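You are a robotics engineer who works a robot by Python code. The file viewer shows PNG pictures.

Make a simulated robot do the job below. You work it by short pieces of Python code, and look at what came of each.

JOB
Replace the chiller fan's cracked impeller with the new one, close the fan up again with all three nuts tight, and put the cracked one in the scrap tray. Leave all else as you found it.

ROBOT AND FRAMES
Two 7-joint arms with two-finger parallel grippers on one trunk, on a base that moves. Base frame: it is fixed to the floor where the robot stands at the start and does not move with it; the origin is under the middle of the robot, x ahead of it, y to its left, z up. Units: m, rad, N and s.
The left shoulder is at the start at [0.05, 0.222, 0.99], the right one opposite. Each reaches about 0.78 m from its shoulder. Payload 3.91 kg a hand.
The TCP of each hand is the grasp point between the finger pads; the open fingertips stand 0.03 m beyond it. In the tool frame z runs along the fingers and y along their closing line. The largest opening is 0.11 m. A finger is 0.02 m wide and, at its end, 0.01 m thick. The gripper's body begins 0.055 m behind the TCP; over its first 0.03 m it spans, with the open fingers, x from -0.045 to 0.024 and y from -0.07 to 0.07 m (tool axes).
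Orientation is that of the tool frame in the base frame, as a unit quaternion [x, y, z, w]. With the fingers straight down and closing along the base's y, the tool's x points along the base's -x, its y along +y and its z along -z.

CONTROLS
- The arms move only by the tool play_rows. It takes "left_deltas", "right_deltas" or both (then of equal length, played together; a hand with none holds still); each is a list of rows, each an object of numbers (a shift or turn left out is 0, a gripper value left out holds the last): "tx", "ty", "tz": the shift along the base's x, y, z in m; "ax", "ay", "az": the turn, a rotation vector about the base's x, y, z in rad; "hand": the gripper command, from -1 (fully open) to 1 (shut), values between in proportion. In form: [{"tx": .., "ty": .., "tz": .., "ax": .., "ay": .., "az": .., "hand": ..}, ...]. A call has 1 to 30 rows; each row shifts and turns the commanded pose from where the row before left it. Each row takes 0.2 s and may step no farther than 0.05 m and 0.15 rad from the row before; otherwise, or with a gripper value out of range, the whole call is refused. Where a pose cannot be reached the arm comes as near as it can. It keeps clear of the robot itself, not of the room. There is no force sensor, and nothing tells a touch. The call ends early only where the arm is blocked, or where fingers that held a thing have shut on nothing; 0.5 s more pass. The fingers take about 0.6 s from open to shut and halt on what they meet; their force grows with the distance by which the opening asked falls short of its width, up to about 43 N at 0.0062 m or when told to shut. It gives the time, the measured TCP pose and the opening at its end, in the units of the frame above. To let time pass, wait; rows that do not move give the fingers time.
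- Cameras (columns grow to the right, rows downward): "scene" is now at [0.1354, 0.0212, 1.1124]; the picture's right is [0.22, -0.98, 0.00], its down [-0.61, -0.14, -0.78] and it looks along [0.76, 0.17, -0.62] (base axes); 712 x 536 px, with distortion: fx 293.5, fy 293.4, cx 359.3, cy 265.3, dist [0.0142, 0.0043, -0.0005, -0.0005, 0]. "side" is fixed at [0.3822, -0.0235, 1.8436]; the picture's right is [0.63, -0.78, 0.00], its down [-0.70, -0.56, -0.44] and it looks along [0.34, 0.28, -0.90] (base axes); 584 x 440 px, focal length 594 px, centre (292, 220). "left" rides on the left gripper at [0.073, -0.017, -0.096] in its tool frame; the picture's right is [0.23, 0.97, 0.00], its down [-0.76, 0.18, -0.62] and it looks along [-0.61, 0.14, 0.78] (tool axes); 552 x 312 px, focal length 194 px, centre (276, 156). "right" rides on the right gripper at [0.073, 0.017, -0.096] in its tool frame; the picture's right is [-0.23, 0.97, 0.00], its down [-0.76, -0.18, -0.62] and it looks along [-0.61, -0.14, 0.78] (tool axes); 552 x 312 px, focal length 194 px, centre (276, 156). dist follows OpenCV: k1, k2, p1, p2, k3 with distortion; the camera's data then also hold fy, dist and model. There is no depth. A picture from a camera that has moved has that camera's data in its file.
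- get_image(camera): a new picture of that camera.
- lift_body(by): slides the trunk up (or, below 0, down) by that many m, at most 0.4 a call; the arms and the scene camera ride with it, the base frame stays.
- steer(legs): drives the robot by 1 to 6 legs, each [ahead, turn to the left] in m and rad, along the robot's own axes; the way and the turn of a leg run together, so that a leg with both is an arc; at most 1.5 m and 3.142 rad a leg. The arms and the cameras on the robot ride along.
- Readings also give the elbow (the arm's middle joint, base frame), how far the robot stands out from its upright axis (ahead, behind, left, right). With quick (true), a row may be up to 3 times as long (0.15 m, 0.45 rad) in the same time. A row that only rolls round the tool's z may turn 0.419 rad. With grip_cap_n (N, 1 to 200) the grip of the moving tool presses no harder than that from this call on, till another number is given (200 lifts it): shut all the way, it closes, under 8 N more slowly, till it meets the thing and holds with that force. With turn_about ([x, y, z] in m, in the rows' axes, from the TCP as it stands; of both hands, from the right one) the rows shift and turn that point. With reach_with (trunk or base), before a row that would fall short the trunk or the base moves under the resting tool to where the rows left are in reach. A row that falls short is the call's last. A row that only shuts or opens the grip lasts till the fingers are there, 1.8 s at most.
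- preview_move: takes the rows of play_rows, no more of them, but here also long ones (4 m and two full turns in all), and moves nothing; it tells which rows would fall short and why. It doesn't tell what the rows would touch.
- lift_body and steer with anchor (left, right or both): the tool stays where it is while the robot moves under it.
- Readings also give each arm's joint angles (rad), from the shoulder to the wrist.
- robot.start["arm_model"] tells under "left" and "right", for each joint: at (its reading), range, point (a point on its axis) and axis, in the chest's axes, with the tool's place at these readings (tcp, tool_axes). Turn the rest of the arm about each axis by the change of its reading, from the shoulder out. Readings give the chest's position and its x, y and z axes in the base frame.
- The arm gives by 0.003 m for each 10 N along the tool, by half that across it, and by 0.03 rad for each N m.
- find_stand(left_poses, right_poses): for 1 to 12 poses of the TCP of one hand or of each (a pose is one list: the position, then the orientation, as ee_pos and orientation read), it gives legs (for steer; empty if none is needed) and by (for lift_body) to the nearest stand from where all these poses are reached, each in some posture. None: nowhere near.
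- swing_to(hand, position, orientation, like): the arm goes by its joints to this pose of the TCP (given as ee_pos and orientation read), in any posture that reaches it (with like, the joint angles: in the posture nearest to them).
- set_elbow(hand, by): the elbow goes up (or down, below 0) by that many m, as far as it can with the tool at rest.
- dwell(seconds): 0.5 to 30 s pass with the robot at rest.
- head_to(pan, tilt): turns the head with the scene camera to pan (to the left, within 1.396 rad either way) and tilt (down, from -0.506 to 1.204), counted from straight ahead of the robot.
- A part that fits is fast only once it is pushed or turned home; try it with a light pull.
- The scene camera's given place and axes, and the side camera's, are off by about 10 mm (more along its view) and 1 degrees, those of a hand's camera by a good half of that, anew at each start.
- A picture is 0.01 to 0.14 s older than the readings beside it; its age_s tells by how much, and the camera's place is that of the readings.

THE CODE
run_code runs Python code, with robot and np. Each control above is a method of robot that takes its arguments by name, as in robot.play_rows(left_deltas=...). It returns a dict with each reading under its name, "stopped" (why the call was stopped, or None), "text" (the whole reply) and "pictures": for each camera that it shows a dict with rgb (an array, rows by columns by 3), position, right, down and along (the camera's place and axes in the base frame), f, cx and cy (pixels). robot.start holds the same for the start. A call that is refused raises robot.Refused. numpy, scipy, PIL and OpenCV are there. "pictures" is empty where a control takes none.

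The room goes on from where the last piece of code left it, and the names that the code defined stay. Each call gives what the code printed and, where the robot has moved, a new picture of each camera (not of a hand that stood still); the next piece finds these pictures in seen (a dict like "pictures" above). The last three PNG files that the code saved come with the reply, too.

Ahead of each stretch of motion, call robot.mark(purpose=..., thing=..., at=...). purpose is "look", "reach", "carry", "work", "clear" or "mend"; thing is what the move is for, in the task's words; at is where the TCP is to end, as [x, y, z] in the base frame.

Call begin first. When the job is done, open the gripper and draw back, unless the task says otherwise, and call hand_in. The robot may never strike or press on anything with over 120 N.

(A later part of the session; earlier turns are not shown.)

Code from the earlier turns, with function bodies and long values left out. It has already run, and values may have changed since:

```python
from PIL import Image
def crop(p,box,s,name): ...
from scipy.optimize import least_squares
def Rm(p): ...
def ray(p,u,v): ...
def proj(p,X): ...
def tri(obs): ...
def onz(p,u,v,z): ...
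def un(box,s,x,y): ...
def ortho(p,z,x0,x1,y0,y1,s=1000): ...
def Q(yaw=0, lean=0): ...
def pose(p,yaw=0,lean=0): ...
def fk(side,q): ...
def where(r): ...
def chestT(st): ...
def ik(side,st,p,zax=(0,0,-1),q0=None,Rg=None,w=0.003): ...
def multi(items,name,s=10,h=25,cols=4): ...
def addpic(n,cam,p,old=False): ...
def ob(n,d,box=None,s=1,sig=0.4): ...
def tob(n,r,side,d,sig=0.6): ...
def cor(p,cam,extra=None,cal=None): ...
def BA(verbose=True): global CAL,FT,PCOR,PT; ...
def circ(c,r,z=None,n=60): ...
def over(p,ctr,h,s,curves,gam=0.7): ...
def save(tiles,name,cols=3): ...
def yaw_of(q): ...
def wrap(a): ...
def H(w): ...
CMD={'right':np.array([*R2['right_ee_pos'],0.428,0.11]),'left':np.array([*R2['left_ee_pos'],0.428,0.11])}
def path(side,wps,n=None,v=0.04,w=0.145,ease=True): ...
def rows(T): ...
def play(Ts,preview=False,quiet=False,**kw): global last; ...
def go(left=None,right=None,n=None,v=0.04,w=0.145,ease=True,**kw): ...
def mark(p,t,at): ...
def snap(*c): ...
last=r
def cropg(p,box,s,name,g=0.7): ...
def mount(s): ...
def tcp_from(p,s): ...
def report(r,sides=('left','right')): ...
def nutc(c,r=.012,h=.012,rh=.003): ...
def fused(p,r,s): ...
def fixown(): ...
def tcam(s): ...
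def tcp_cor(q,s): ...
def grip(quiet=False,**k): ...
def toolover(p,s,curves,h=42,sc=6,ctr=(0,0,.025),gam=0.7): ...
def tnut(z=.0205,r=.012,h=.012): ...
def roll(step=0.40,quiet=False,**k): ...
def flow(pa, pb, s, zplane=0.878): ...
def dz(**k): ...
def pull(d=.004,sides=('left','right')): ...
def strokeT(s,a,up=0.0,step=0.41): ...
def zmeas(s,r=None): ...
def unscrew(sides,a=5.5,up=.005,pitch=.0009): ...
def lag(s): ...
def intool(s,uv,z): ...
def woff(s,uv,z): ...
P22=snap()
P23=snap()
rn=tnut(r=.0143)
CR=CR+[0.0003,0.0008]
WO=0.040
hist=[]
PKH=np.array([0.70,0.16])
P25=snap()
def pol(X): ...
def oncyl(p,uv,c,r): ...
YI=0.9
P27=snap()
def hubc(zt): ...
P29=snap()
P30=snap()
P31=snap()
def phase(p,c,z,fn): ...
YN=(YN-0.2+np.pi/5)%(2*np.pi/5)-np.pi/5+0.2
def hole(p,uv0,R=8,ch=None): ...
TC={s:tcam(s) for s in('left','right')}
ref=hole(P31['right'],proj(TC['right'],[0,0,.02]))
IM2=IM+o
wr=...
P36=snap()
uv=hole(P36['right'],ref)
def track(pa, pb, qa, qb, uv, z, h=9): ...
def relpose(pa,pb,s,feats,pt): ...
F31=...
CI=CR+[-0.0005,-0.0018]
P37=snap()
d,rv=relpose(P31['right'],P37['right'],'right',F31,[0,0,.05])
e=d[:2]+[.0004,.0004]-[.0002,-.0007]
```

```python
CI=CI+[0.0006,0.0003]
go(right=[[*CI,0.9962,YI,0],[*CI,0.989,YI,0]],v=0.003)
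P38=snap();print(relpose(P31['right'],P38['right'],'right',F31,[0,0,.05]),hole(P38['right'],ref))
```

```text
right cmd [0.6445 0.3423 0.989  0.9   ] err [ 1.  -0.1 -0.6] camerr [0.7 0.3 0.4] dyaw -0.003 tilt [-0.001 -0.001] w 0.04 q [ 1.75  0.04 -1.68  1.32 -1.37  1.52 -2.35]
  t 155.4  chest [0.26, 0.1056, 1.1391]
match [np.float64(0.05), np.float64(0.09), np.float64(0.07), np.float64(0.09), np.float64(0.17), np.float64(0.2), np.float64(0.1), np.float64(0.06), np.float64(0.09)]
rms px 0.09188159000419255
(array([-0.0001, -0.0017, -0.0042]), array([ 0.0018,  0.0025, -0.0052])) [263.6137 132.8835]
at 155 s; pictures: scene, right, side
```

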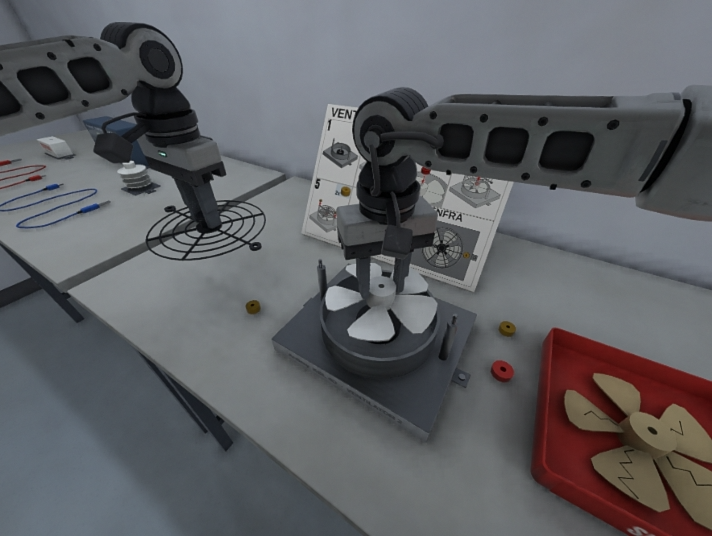

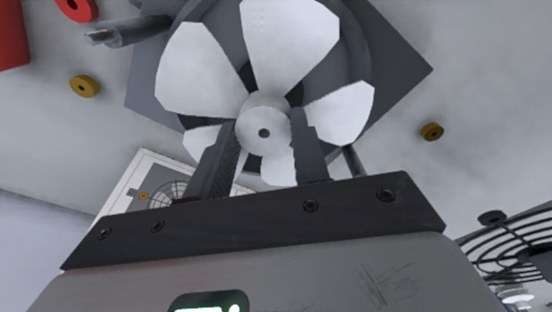

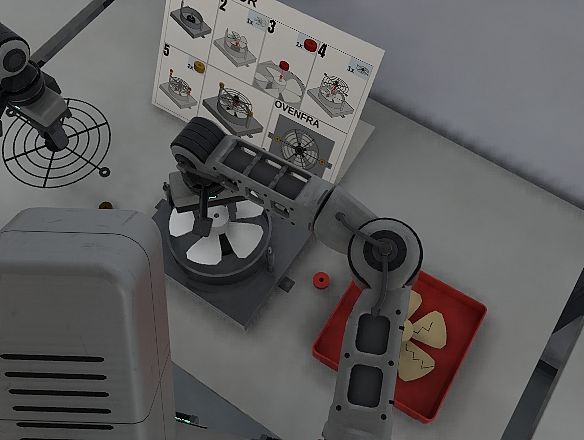

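```python
mark('work','new impeller',[*CI,0.952])
CI2=CI+[0,0.0004]
go(right=[[*CI2,0.949,YI,0]],v=0.007)
P39=snap();R39=last
F29=[(443,78,.878),(112,110,.878),(66,89,.86),(443,147,.86),(128,165,.856),(12,70,.86)]
print(relpose(P31['right'],P39['right'],'right',F31,[0,0,.03]))
save([toolover(h['right'],'right',hubc(.02),h=45,sc=7) for h in(P29,P39)],'a.png')
Image.fromarray(flow(P29['right'],P39['right'],0)[:230]).resize((1380,575),Image.BICUBIC).point(lambda x:255*(x/255)**.8).save('b.png')
```

```text
right cmd [0.6445 0.3427 0.949  0.9   ] err [0.4 0.7 2.1] camerr [-0.3  0.8  3.8] dyaw -0.003 tilt [0.002 0.001] w 0.04 q [ 1.69  0.03 -1.72  1.33 -1.42  1.46 -2.33]
  t 157.3  chest [0.2598, 0.1054, 1.1392]
match [np.float64(0.04), np.float64(0.1), np.float64(0.15), np.float64(0.23), np.float64(0.19), np.float64(0.32), np.float64(0.2), np.float64(0.42), np.float64(0.7)]
rms px 0.35694271644354403
(array([ 0.0002, -0.0024, -0.0412]), array([ 0.0053,  0.0036, -0.0035]))
at 157 s; pictures: scene, right, side, a.png, b.png
```

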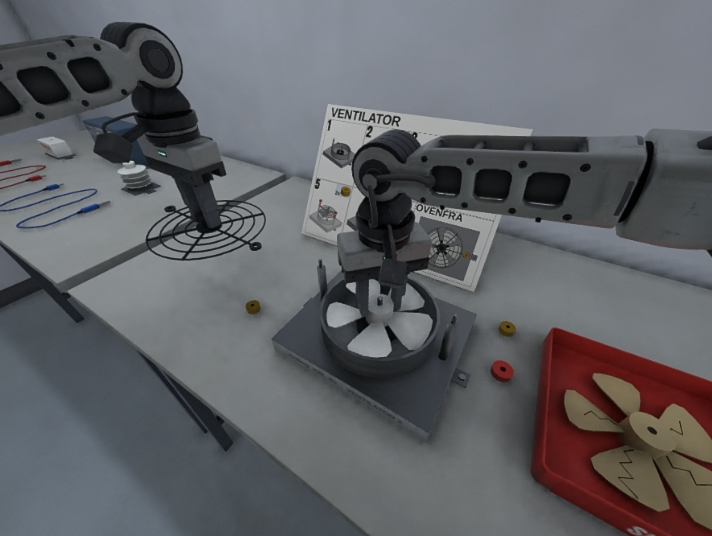

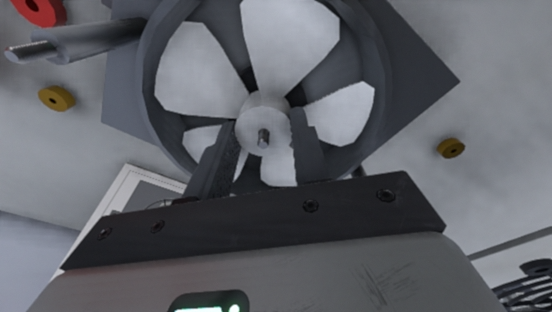

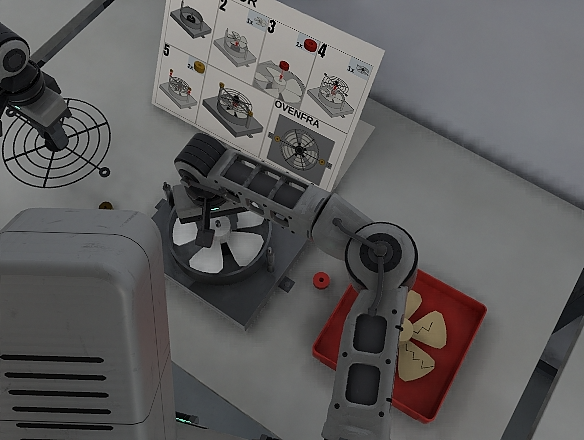

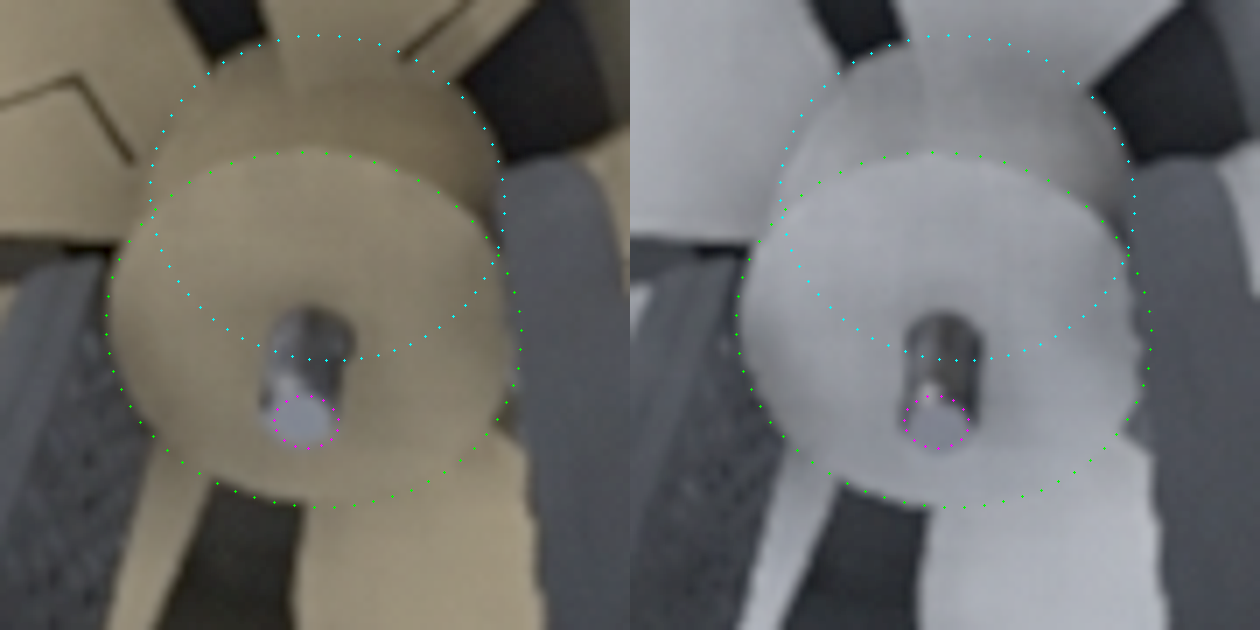

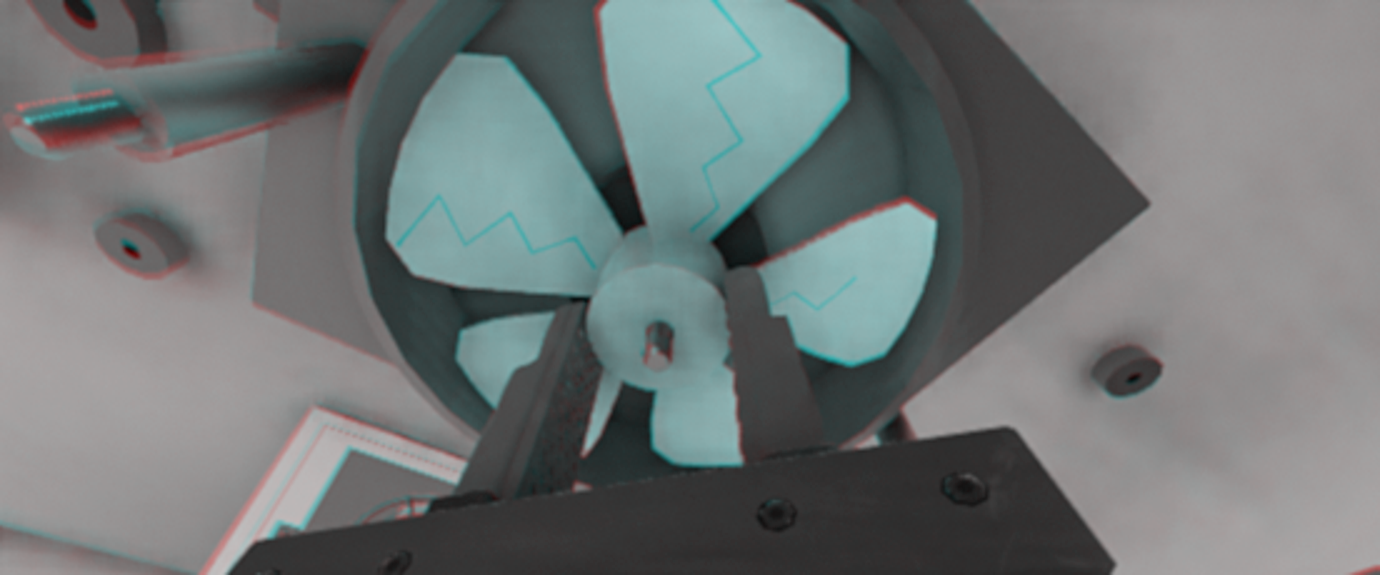

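```python
from scipy.ndimage import gaussian_filter,map_coordinates,gaussian_gradient_magnitude
def shift2(pa,pb,uv,h=8):
    ga=gaussian_gradient_magnitude((pa['rgb'].astype(float)/255).mean(2)**2.2,1.0);gb=gaussian_gradient_magnitude((pb['rgb'].astype(float)/255).mean(2)**2.2,1.0)
    yy,xx=np.mgrid[-h:h+1,-h:h+1];A=ga[yy+uv[1],xx+uv[0]].ravel();A=(A-A.mean())/A.std()
    def f(d):
        B=map_coordinates(gb,[(yy+uv[1]+d[1]).ravel(),(xx+uv[0]+d[0]).ravel()],order=3);return (B-B.mean())/B.std()-A
    s=least_squares(f,[.01,.01]);return np.round(s.x,2),round(float(np.sqrt(np.mean(s.fun**2))),2)
for uv in [(374,352),(352,346),(332,322),(333,307),(413,344),(427,319)]: print('blade',uv,shift2(P29['scene'],P39['scene'],uv))
for uv in [(274,340),(428,434),(502,371),(252,307)]: print('static',uv,shift2(P29['scene'],P39['scene'],uv))
for uv in [(160,100),(186,25),(335,28),(368,85),(345,140),(185,138)]: print('hand blade',uv,shift2(P29['right'],P39['right'],uv))
```

```text
blade (374, 352) (array([1.73, 0.31]), 0.56)
blade (352, 346) (array([-0.21, -0.13]), 0.17)
blade (332, 322) (array([ 0.37, -0.46]), 0.26)
blade (333, 307) (array([ 0.77, -0.55]), 0.22)
blade (413, 344) (array([-0.5 ,  0.77]), 0.7)
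blade (427, 319) (array([0.43, 1.19]), 0.54)
static (274, 340) (array([0.24, 0.08]), 0.11)
static (428, 434) (array([0.23, 0.02]), 0.21)
static (502, 371) (array([0.13, 0.15]), 0.08)
static (252, 307) (array([0.31, 0.09]), 0.08)
hand blade (160, 100) (array([-0.07, -0.75]), 0.67)
hand blade (186, 25) (array([ 1.45, -0.3 ]), 0.13)
hand blade (335, 28) (array([1.15, 0.31]), 0.14)
hand blade (368, 85) (array([0.07, 2.56]), 0.09)
hand blade (345, 140) (array([-0.62,  1.73]), 0.13)
hand blade (185, 138) (array([-0.73, -0.17]), 0.14)
at 157 s; pictures: none, as the robot has not moved
```

```python
mark('clear','new impeller',[*CR,1.0])
go(right=[[*CI2,0.952,YI,.058]],n=2,quiet=True)
P40=snap()
mark('reach','red hub nut',[*PKH,0.8835])
PH=PKH+[-0.0005,-0.0005]
wr=[[*CI2,0.985,YI,.058],[0.652,0.315,1.022,1.0,.055],[0.693,0.18,1.02,1.3,.046],[*PH,0.95,1.4,.046],[*PH,0.91,1.4,.046]]
go(right=wr,v=0.03)
P41=snap()
uv=hole(P41['right'],proj(TC['right'],[0,0,.046]),ch=0);o=woff('right',uv,.0465);print(uv,o)
save([toolover(P41['right'],'right',tnut(.0465,.0143,.013),h=36,sc=8,ctr=(0,0,.05))],'a.png')
Image.fromarray(flow(P25['scene'],P41['scene'],0)[245:385,300:470]).resize((1190,980),Image.BICUBIC).point(lambda x:255*(x/255)**.8).save('b.png')
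```

```text
right cmd [0.6995 0.1595 0.91   1.4   ] err [ 0.5  0.8 -1.2] camerr [-1.7  0.6 -0.5] dyaw -0.000 tilt [-0.003 -0.002] w 0.0451 q [ 1.62  0.66 -1.76  1.85 -1.58  1.41 -2.93]
  t 161.6  chest [0.2601, 0.1053, 1.1393]
[264.124  114.8963] [ 0.0005 -0.0009]
at 162 s; pictures: scene, right, side, a.png, b.png
```

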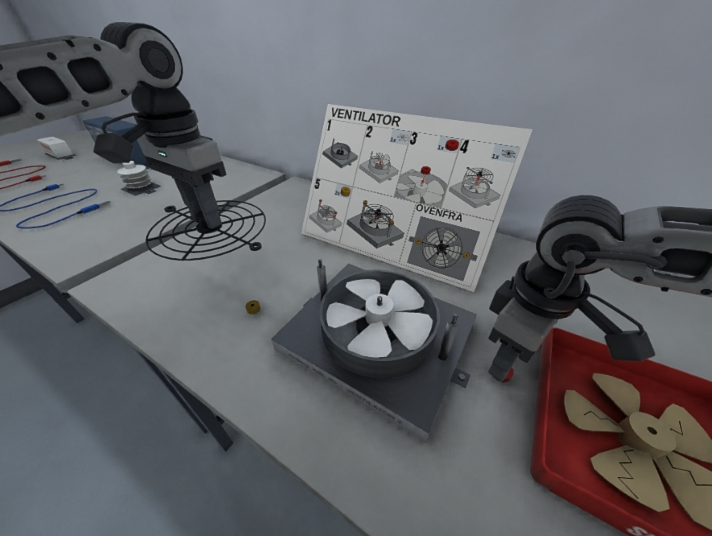

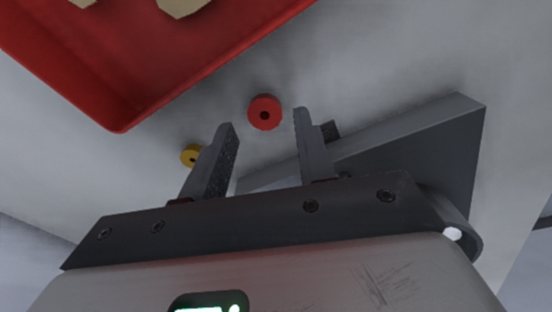

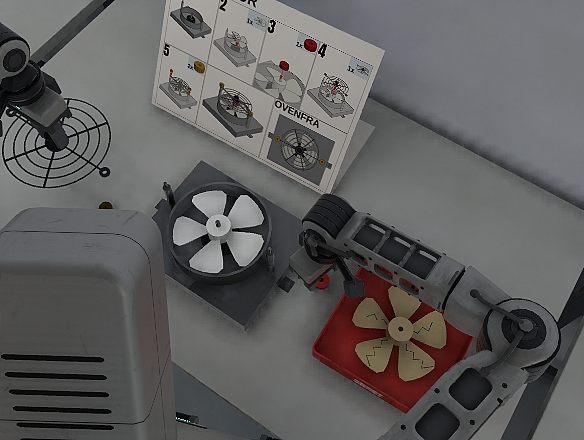

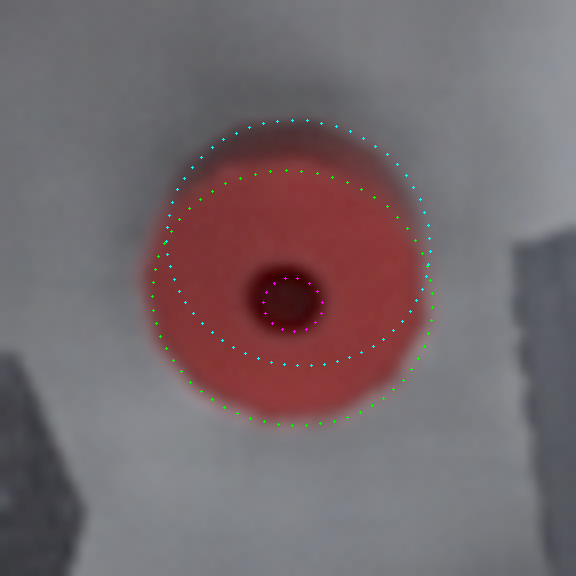

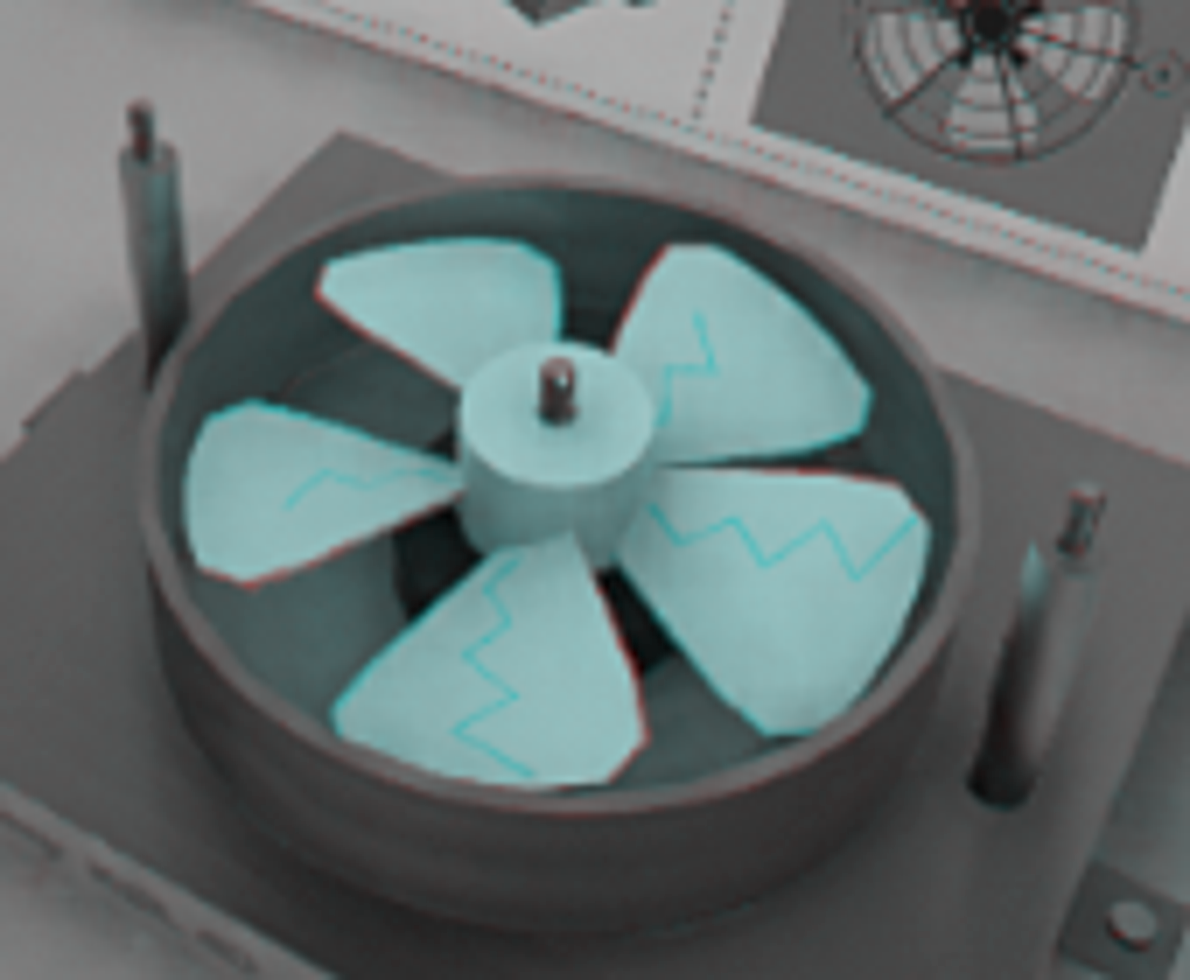

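```python
PH=PH+o
go(right=[[*PH,0.8835,1.4,.046]],v=0.012,quiet=True)
P42=snap('right');uv=hole(P42['right'],ref,ch=0);print(uv,intool('right',uv,.0205))
grip(right=0);assert .024<last['right_width']<.031
mark('carry','red hub nut',[*CR,0.97])
CN=CR+[0,-0.0006]
wr=[[*PH,0.95,1.4,0],[0.693,0.18,1.025,1.4,0],[0.65,0.32,1.025,1.4,0],[*CN,1.0,1.4,0],[*CN,0.983,1.4,0]]
go(right=wr,v=0.028)
P43=snap();PE=hist[-1][1]
uv=hole(P43['right'],ref,ch=0);uve=hole(PE['right'],ref,ch=0);print(uv,intool('right',uv,.0205),uve,intool('right',uve,.0205))
FE=[(74,15,.878),(395,142,.878),(68,79,.856),(43,140,.895),(92,170,.895),(23,130,.895)]
print(relpose(PE['right'],P43['right'],'right',FE,[0,0,.034]))
zt=0.983-0.932
save([toolover(P43['right'],'right',tnut(.0205,.0143,.013)+hubc(zt)[:2],h=45,sc=7,ctr=(0,0,.04),gam=1),toolover(PE['right'],'right',tnut(.0205,.0143,.013)+hubc(.9745-.932)[:2],h=45,sc=7,ctr=(0,0,.04))],'a.png')
cropg(P43['scene'],(340,260,420,330),12,'b.png')
```

```text
[265.2638 132.3993] [-0.0001  0.0013  0.0205]
right cmd [0.7    0.1586 0.8835 1.4   ] err [ 1.3 -1.4 -0.9] camerr [ 0.7 -0.8  0.3] dyaw 0.002 tilt [-0.003 -0.003] w 0.0266 q [ 1.57  0.65 -1.78  1.83 -1.63  1.36 -2.93]
  t 163.3  chest [0.2601, 0.1054, 1.1393]
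right cmd [0.6444 0.3432 0.983  1.4   ] err [-1.1 -0.3 -0.2] camerr [-1.9  0.5  0.9] dyaw 0.000 tilt [ 0.001 -0.001] w 0.0266 q [ 1.73  0.03 -1.66  1.32 -1.4   1.52 -2.84]
  t 167.1  chest [0.2601, 0.1054, 1.1392]
[263.4739 132.8293] [-0.0002 -0.      0.0205] [262.8114 131.6844] [ 0.0009 -0.0002  0.0205]
match [np.float64(0.08), np.float64(0.06), np.float64(0.08), np.float64(0.12), np.float64(0.13), np.float64(0.08)]
rms px 0.1318396411183459
(array([-0.0022, -0.0014,  0.0087]), array([ 0.001 , -0.0048, -0.0025]))
at 167 s; pictures: scene, right, side, a.png, b.png
```

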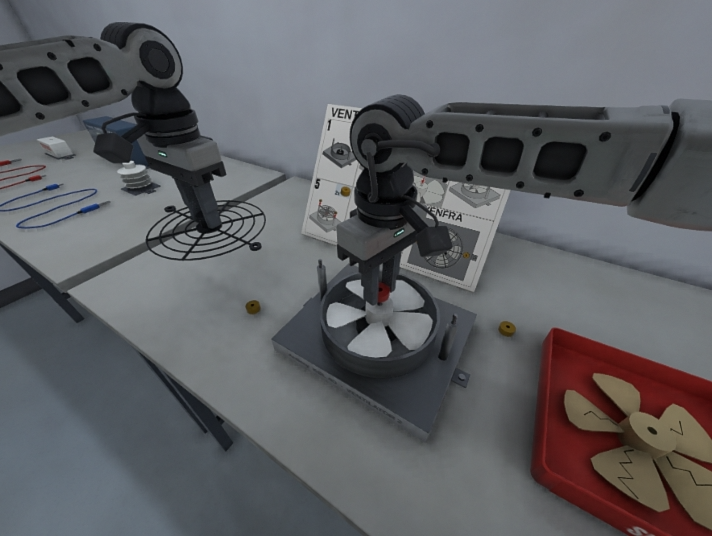

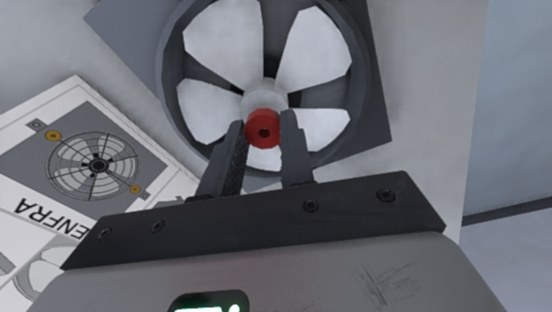

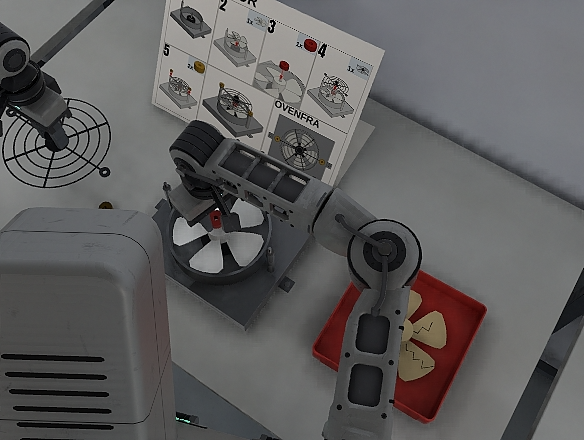

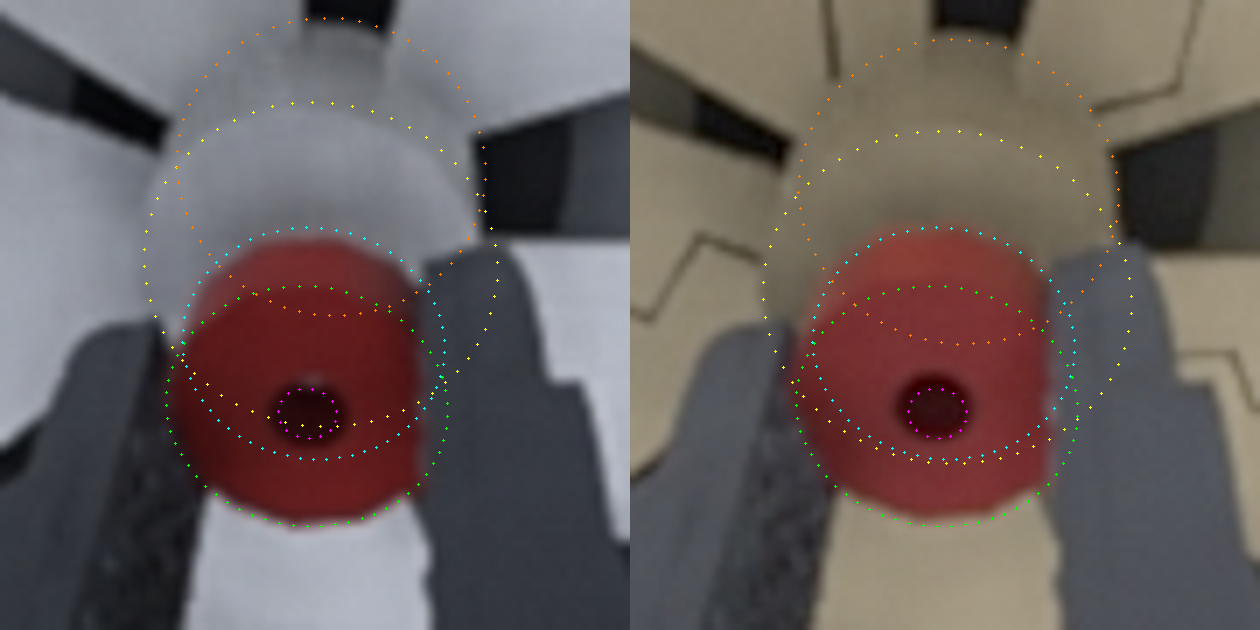

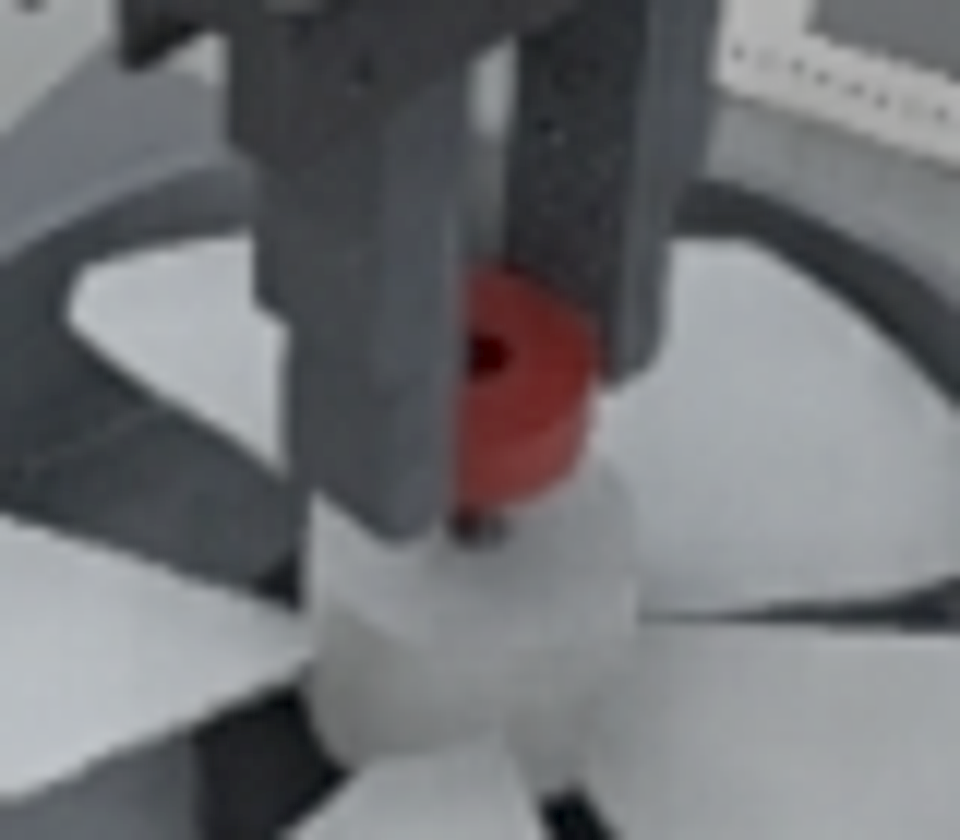

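```python
for h in hist[:3]:
    u_=hole(h[1]['right'],ref,ch=0);print(relpose(PE['right'],h[1]['right'],'right',FE,[0,0,.03]),woff('right',u_,.0205))
CN=CN+[0.0016,0.0007]
go(right=[[*CN,0.980,1.4,0]],n=2)
P44=snap();print(relpose(PE['right'],P44['right'],'right',FE,[0,0,.034]))
save([toolover(P44['right'],'right',tnut(.0205,.0143,.013)+hubc(.048)[:2],h=45,sc=9,ctr=(0,0,.04),gam=1)],'a.png')
```

```text
match [np.float64(0.09), np.float64(0.04), np.float64(0.14), np.float64(0.13), np.float64(0.09), np.float64(0.05)]
rms px 0.10508308580642961
(array([ 0.0009, -0.0011, -0.006 ]), array([0.0008, 0.0017, 0.0004])) [-0.0002 -0.0007]
match [np.float64(0.09), np.float64(0.05), np.float64(0.13), np.float64(0.12), np.float64(0.12), np.float64(0.07)]
rms px 0.10743372570281355
(array([ 0.0008, -0.0013, -0.0061]), array([-0.0009,  0.004 ,  0.0024])) [0.0002 0.0001]
match [np.float64(0.1), np.float64(0.03), np.float64(0.09), np.float64(0.13), np.float64(0.11), np.float64(0.05)]
rms px 0.044784708614726734
(array([ 0.0008, -0.0001, -0.0029]), array([ 0.0037,  0.0002, -0.0019])) [-0.0006 -0.0019]
right cmd [0.646  0.3439 0.98   1.4   ] err [-0.4 -0.2  1.1] camerr [-0.8 -0.3 -0.3] dyaw 0.002 tilt [ 0.002 -0.   ] w 0.0266 q [ 1.72  0.04 -1.67  1.32 -1.4   1.52 -2.84]
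  t 167.7  chest [0.2601, 0.1054, 1.1392]
match [np.float64(0.07), np.float64(0.06), np.float64(0.07), np.float64(0.11), np.float64(0.13), np.float64(0.07)]
rms px 0.1406630249206566
(array([ 0.0004, -0.0021,  0.0059]), array([ 0.0012, -0.0039, -0.0013]))
at 168 s; pictures: scene, side, a.png
```

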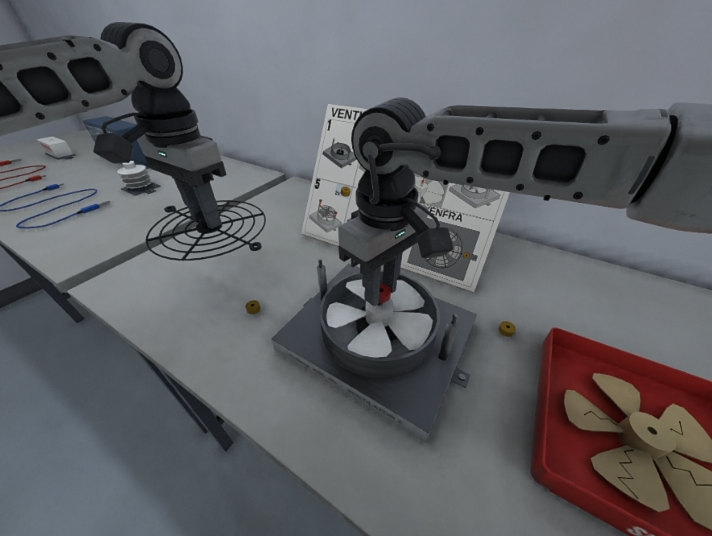

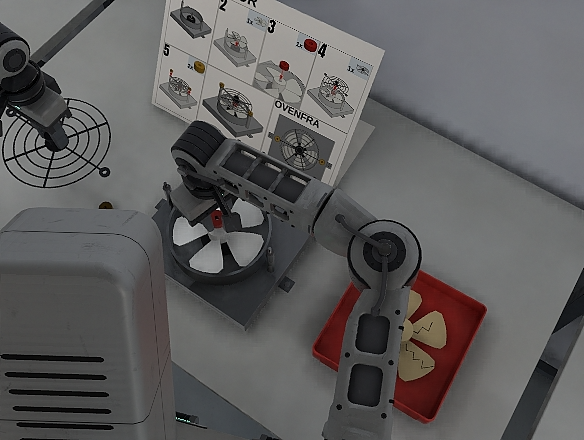

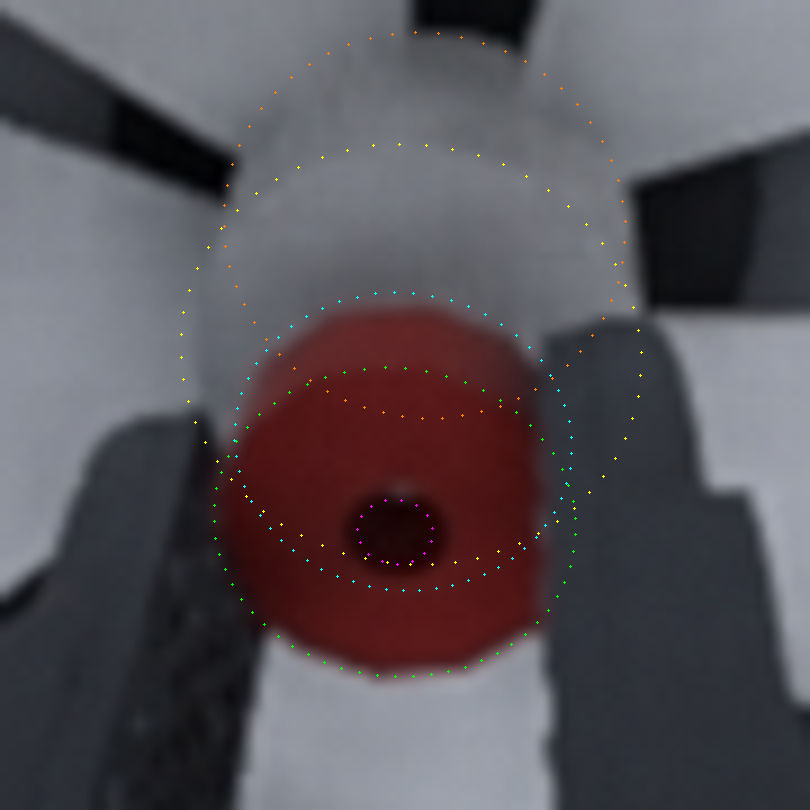

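```python
CN=CN+[0.0,0.0006]
go(right=[[*CN,0.9785,1.4,0],[*CN,0.973,1.4,0],[*((CN+CR)/2),0.9675,1.4,0]],v=0.003)
P45=snap();print(relpose(PE['right'],P45['right'],'right',FE,[0,0,.034]),hole(P45['right'],ref,ch=0))
save([toolover(h['right'],'right',tnut(.0205,.0143,.013),h=36,sc=6,gam=.6) for h in(P45,hist[-2][1],P23)],'a.png')
```

```text
right cmd [0.6452 0.3442 0.9675 1.4   ] err [-0.1 -0.2  3. ] camerr [-0.6 -0.7  3.7] dyaw 0.003 tilt [ 0.003 -0.002] w 0.0266 q [ 1.7   0.03 -1.68  1.31 -1.42  1.51 -2.84]
  t 169.0  chest [0.2597, 0.1051, 1.138]
match [np.float64(0.06), np.float64(0.04), np.float64(0.19), np.float64(0.08), np.float64(0.09), np.float64(0.05)]
rms px 0.07759637249361052
(array([ 0.0006, -0.0017, -0.0034]), array([-0.0027,  0.0006, -0.0006])) [263.5067 132.7448]
at 169 s; pictures: scene, right, side, a.png
```

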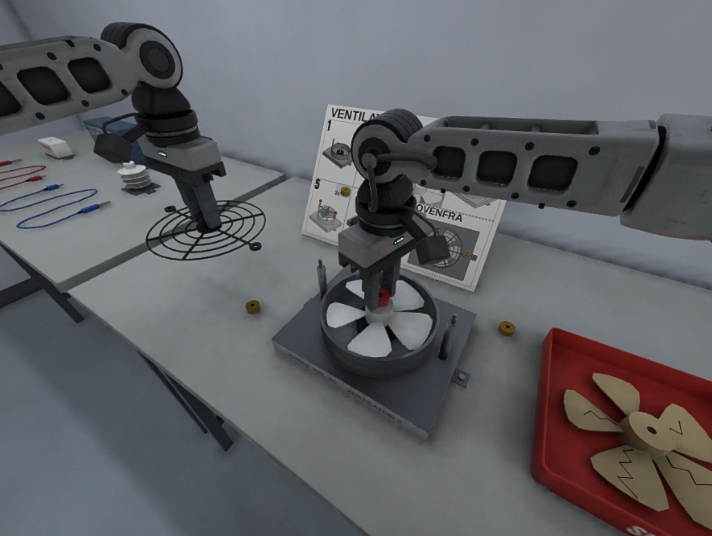

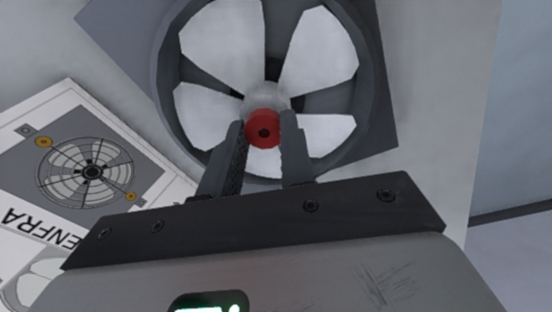

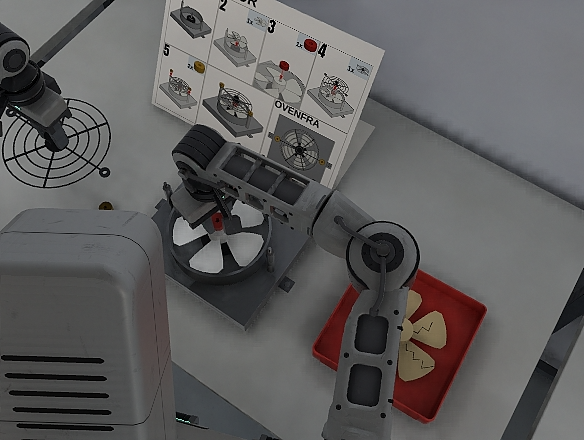

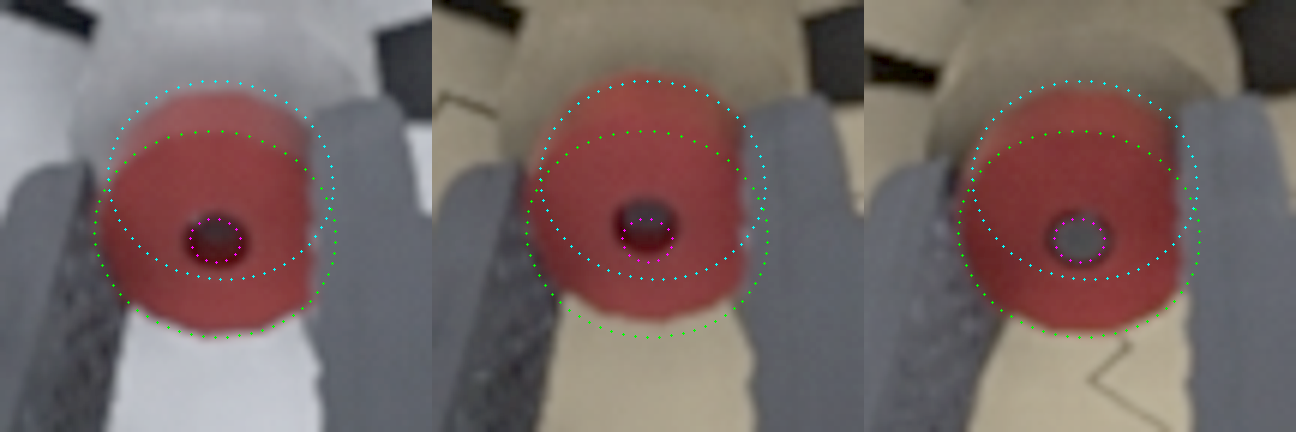

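```python
mark('work','red hub nut',[*CR,0.966])
play({'right':strokeT('right',-5.5,0.0055)})
P46=snap();print(lag('right'))
save([toolover(h['right'],'right',[],h=36,sc=6,gam=.6) for h in(P45,P46,P22)],'a.png')
```

```text
right cmd [ 0.6452  0.3442  0.973  -4.1   ] err [-0.1 -0.9 -2.2] camerr [-0.6  0.3 -3.5] dyaw -0.001 tilt [ 0.002 -0.002] w 0.0266 q [ 2.   -0.07 -2.1   1.32 -0.98  1.2   2.54]
  t 172.5  chest [0.2607, 0.1063, 1.1405]
-0.0028313476675314586
at 172 s; pictures: scene, right, side, a.png
```

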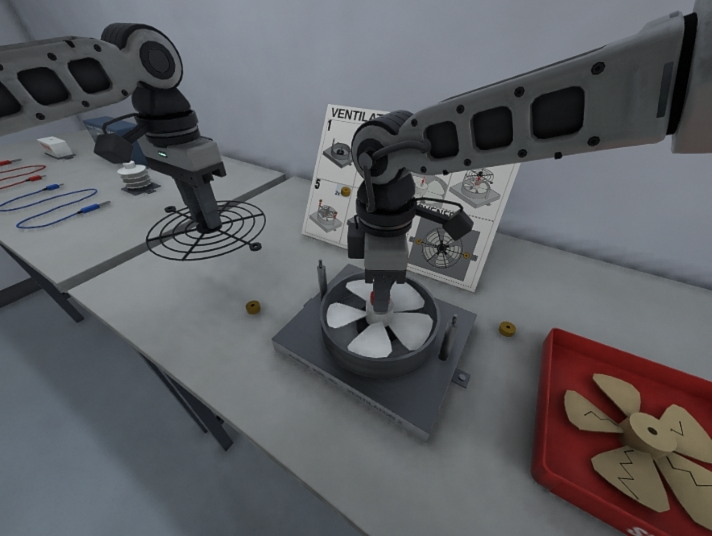

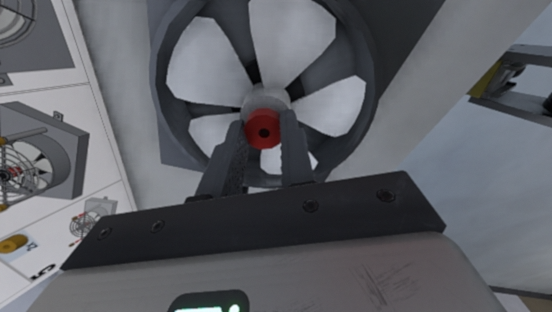

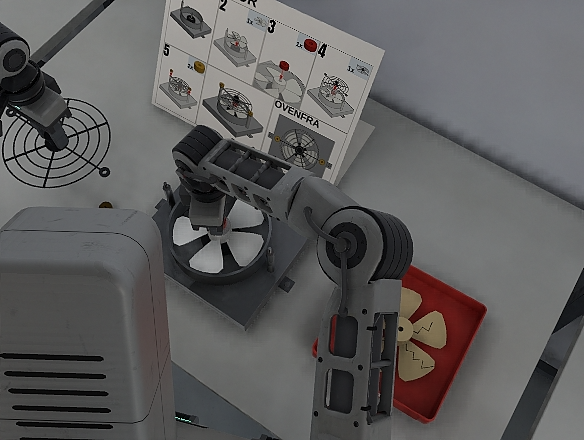

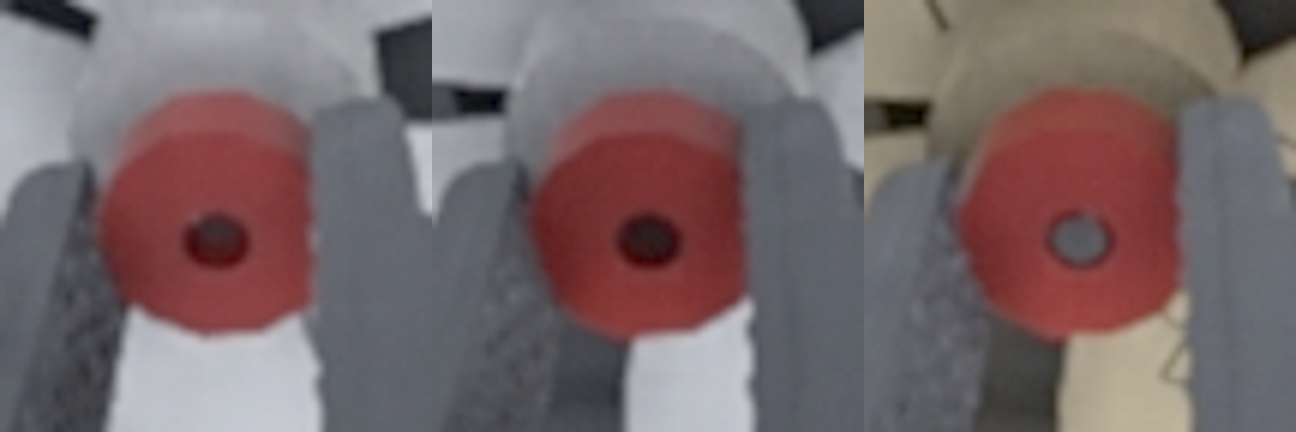

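```python
def dyaw(s): return wrap(yaw_of(tcp_from(snap(s)[s],s)[1].as_quat())-CMD[s][3])
def rewind(zs,a,xy=None):
    go(**{s:[[*(CMD[s][:2] if xy is None else xy[s]),z,CMD[s][3],WO]] for s,z in zs.items()},n=2,quiet=True)
    roll(**{s:a for s in zs},quiet=True);pb=snap()
    grip(**{s:0 for s in zs},quiet=True);return pb
A12=np.pi/6*10;TOT=5.5;h2=[]
for z in(0.9695,0.9685,0.9674):
    pb=rewind({'right':z},A12,{'right':CR+[.0003,0]})
    roll(right=-A12);TOT+=A12;pe=snap();h2.append((pb,pe))
    if dyaw('right')>0.012: break
print(TOT)
save([toolover(h[j]['right'],'right',rn,h=36,sc=6) for j in(0,1) for h in h2],'a.png',len(h2))
```

```text
right cmd [ 0.6447  0.3438  0.9695 -4.1   ] err [ 0.1 -0.1 -0.9] camerr [0.1 0.7 1.7] dyaw 0.001 tilt [0.    0.001] w 0.0285 q [ 2.   -0.06 -2.09  1.32 -0.99  1.21  2.54]
  t 181.1  chest [0.261, 0.1063, 1.1393]
right cmd [ 0.6447  0.3438  0.9685 -4.1   ] err [ 1.8  0.3 -1.8] camerr [-0.4  0.3 -1.2] dyaw -0.004 tilt [-0.     0.001] w 0.0287 q [ 1.98 -0.06 -2.07  1.32 -1.01  1.22  2.56]
  t 190.4  chest [0.2607, 0.1064, 1.1393]
right cmd [ 0.6447  0.3438  0.9674 -4.1   ] err [ 0.6 -0.4  0.8] camerr [ 0.2 -0.5  0. ] dyaw 0.001 tilt [-0.001  0.001] w 0.027 q [ 1.98 -0.05 -2.08  1.32 -1.01  1.21  2.55]
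  t 199.2  chest [0.2611, 0.1052, 1.1389]
21.207963267948962
at 199 s; pictures: scene, right, side, a.png
```

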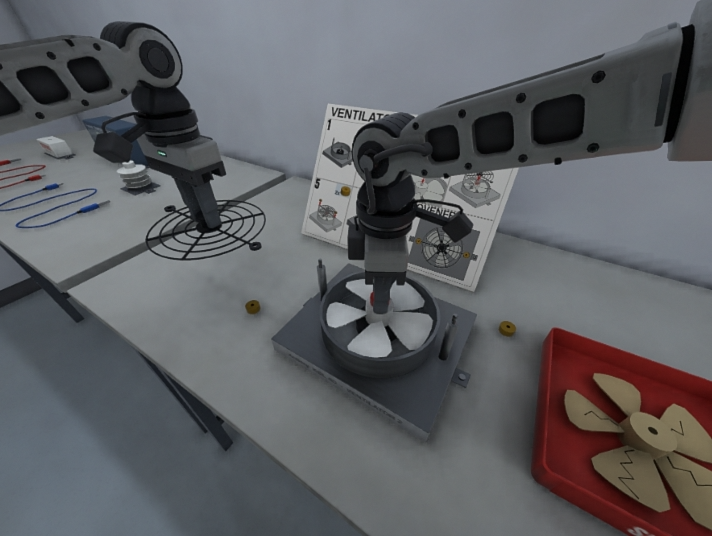

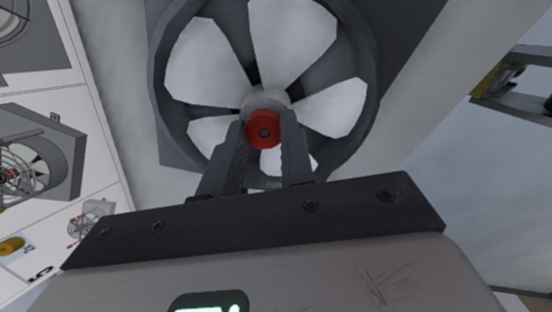

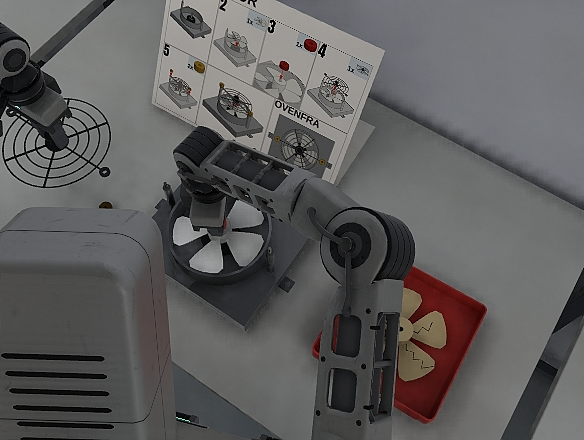

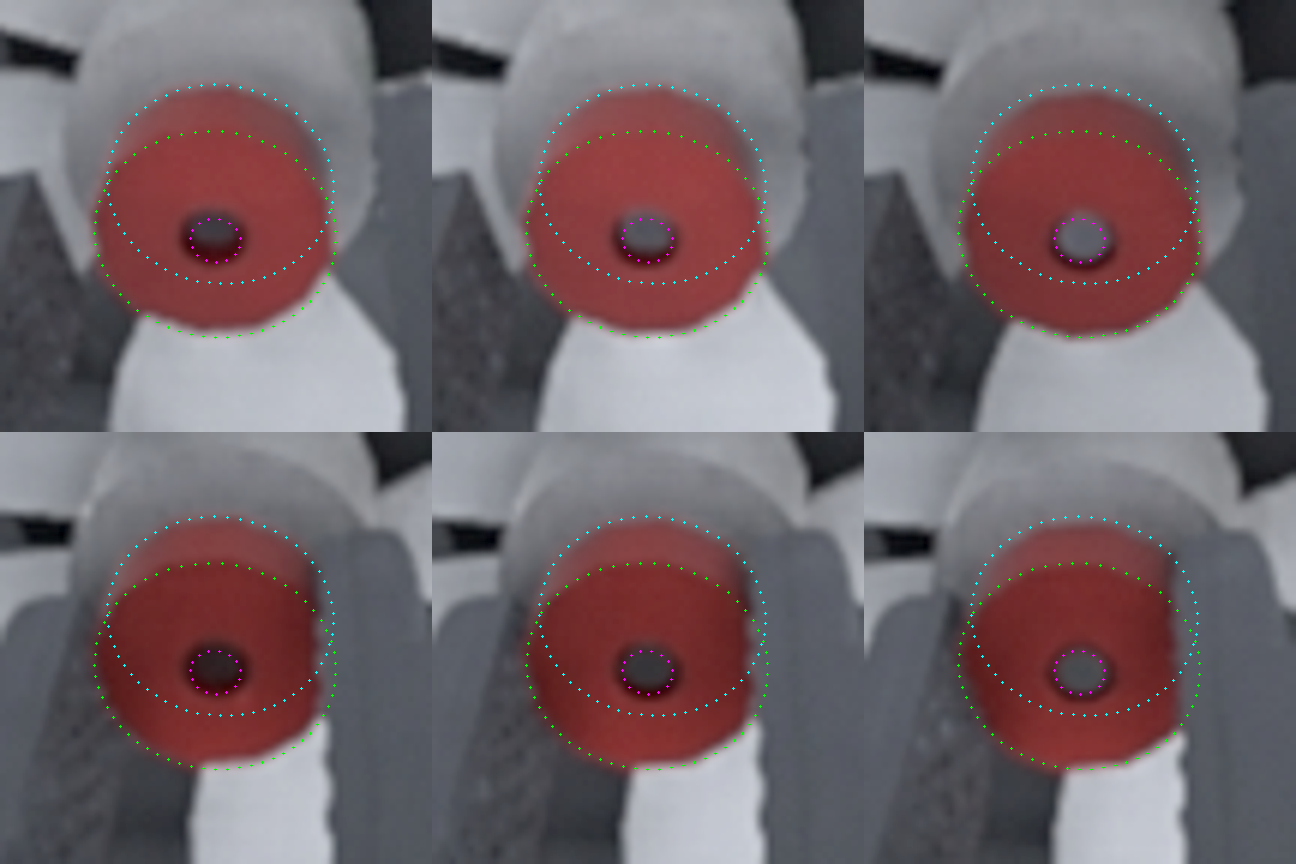

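```python
pb=rewind({'right':0.9662},A12)
roll(right=-3.2);TOT+=3.2;h3=[snap()]
while dyaw('right')<0.012 and CMD['right'][3]>-4.0:
    play({'right':CMD['right']+np.outer([0,.5,1],[0,0,0,-.3,0])});TOT+=.3;h3.append(snap());print(TOT,wrap(yaw_of(last['right_orientation'])-CMD['right'][3]))
save([toolover(h['right'],'right',[],h=30,sc=6) for h in h3+[P22]],'a.png',4)
```

```text
right cmd [ 0.6447  0.3438  0.9662 -2.064 ] err [0.4 0.7 0.3] camerr [ 0.1 -0.2 -0.1] dyaw -0.002 tilt [-0.002 -0.001] w 0.0284 q [ 1.82  0.   -1.86  1.31 -1.25  1.37  0.59]
  t 206.7  chest [0.2609, 0.105, 1.1393]
right cmd [ 0.6447  0.3438  0.9662 -2.364 ] err [0.6 0.5 0.3] camerr [ 0.3 -0.7  0.6] dyaw -0.002 tilt [-0.003 -0.001] w 0.0284 q [ 1.84  0.   -1.88  1.32 -1.23  1.35  0.88]
  t 208.0  chest [0.261, 0.105, 1.1393]
24.707963267948962 0.0001519588847163078
right cmd [ 0.6447  0.3438  0.9662 -2.664 ] err [0.7 0.3 0.2] camerr [ 0.7  0.2 -0.3] dyaw -0.001 tilt [-0.002  0.   ] w 0.0284 q [ 1.85 -0.   -1.9   1.31 -1.2   1.34  1.18]
  t 208.8  chest [0.261, 0.1047, 1.1393]
25.007963267948963 0.0012151545080580917
right cmd [ 0.6447  0.3438  0.9662 -2.964 ] err [ 1.1  0.5 -0.5] camerr [ 1.7 -0.3 -0.6] dyaw 0.003 tilt [-0.002  0.001] w 0.0284 q [ 1.88 -0.01 -1.94  1.32 -1.16  1.31  1.46]
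  t 209.5  chest [0.2611, 0.1048, 1.1393]
25.307963267948963 0.004644587904397923
right cmd [ 0.6447  0.3438  0.9662 -3.264 ] err [ 1.1  0.3 -0.5] camerr [ 0.4 -0.1 -1.2] dyaw 0.020 tilt [0.    0.001] w 0.0284 q [ 1.9  -0.02 -1.97  1.32 -1.13  1.29  1.74]
  t 210.2  chest [0.2611, 0.105, 1.1393]
25.607963267948964 0.01840925047025621
at 210 s; pictures: scene, right, side, a.png
```

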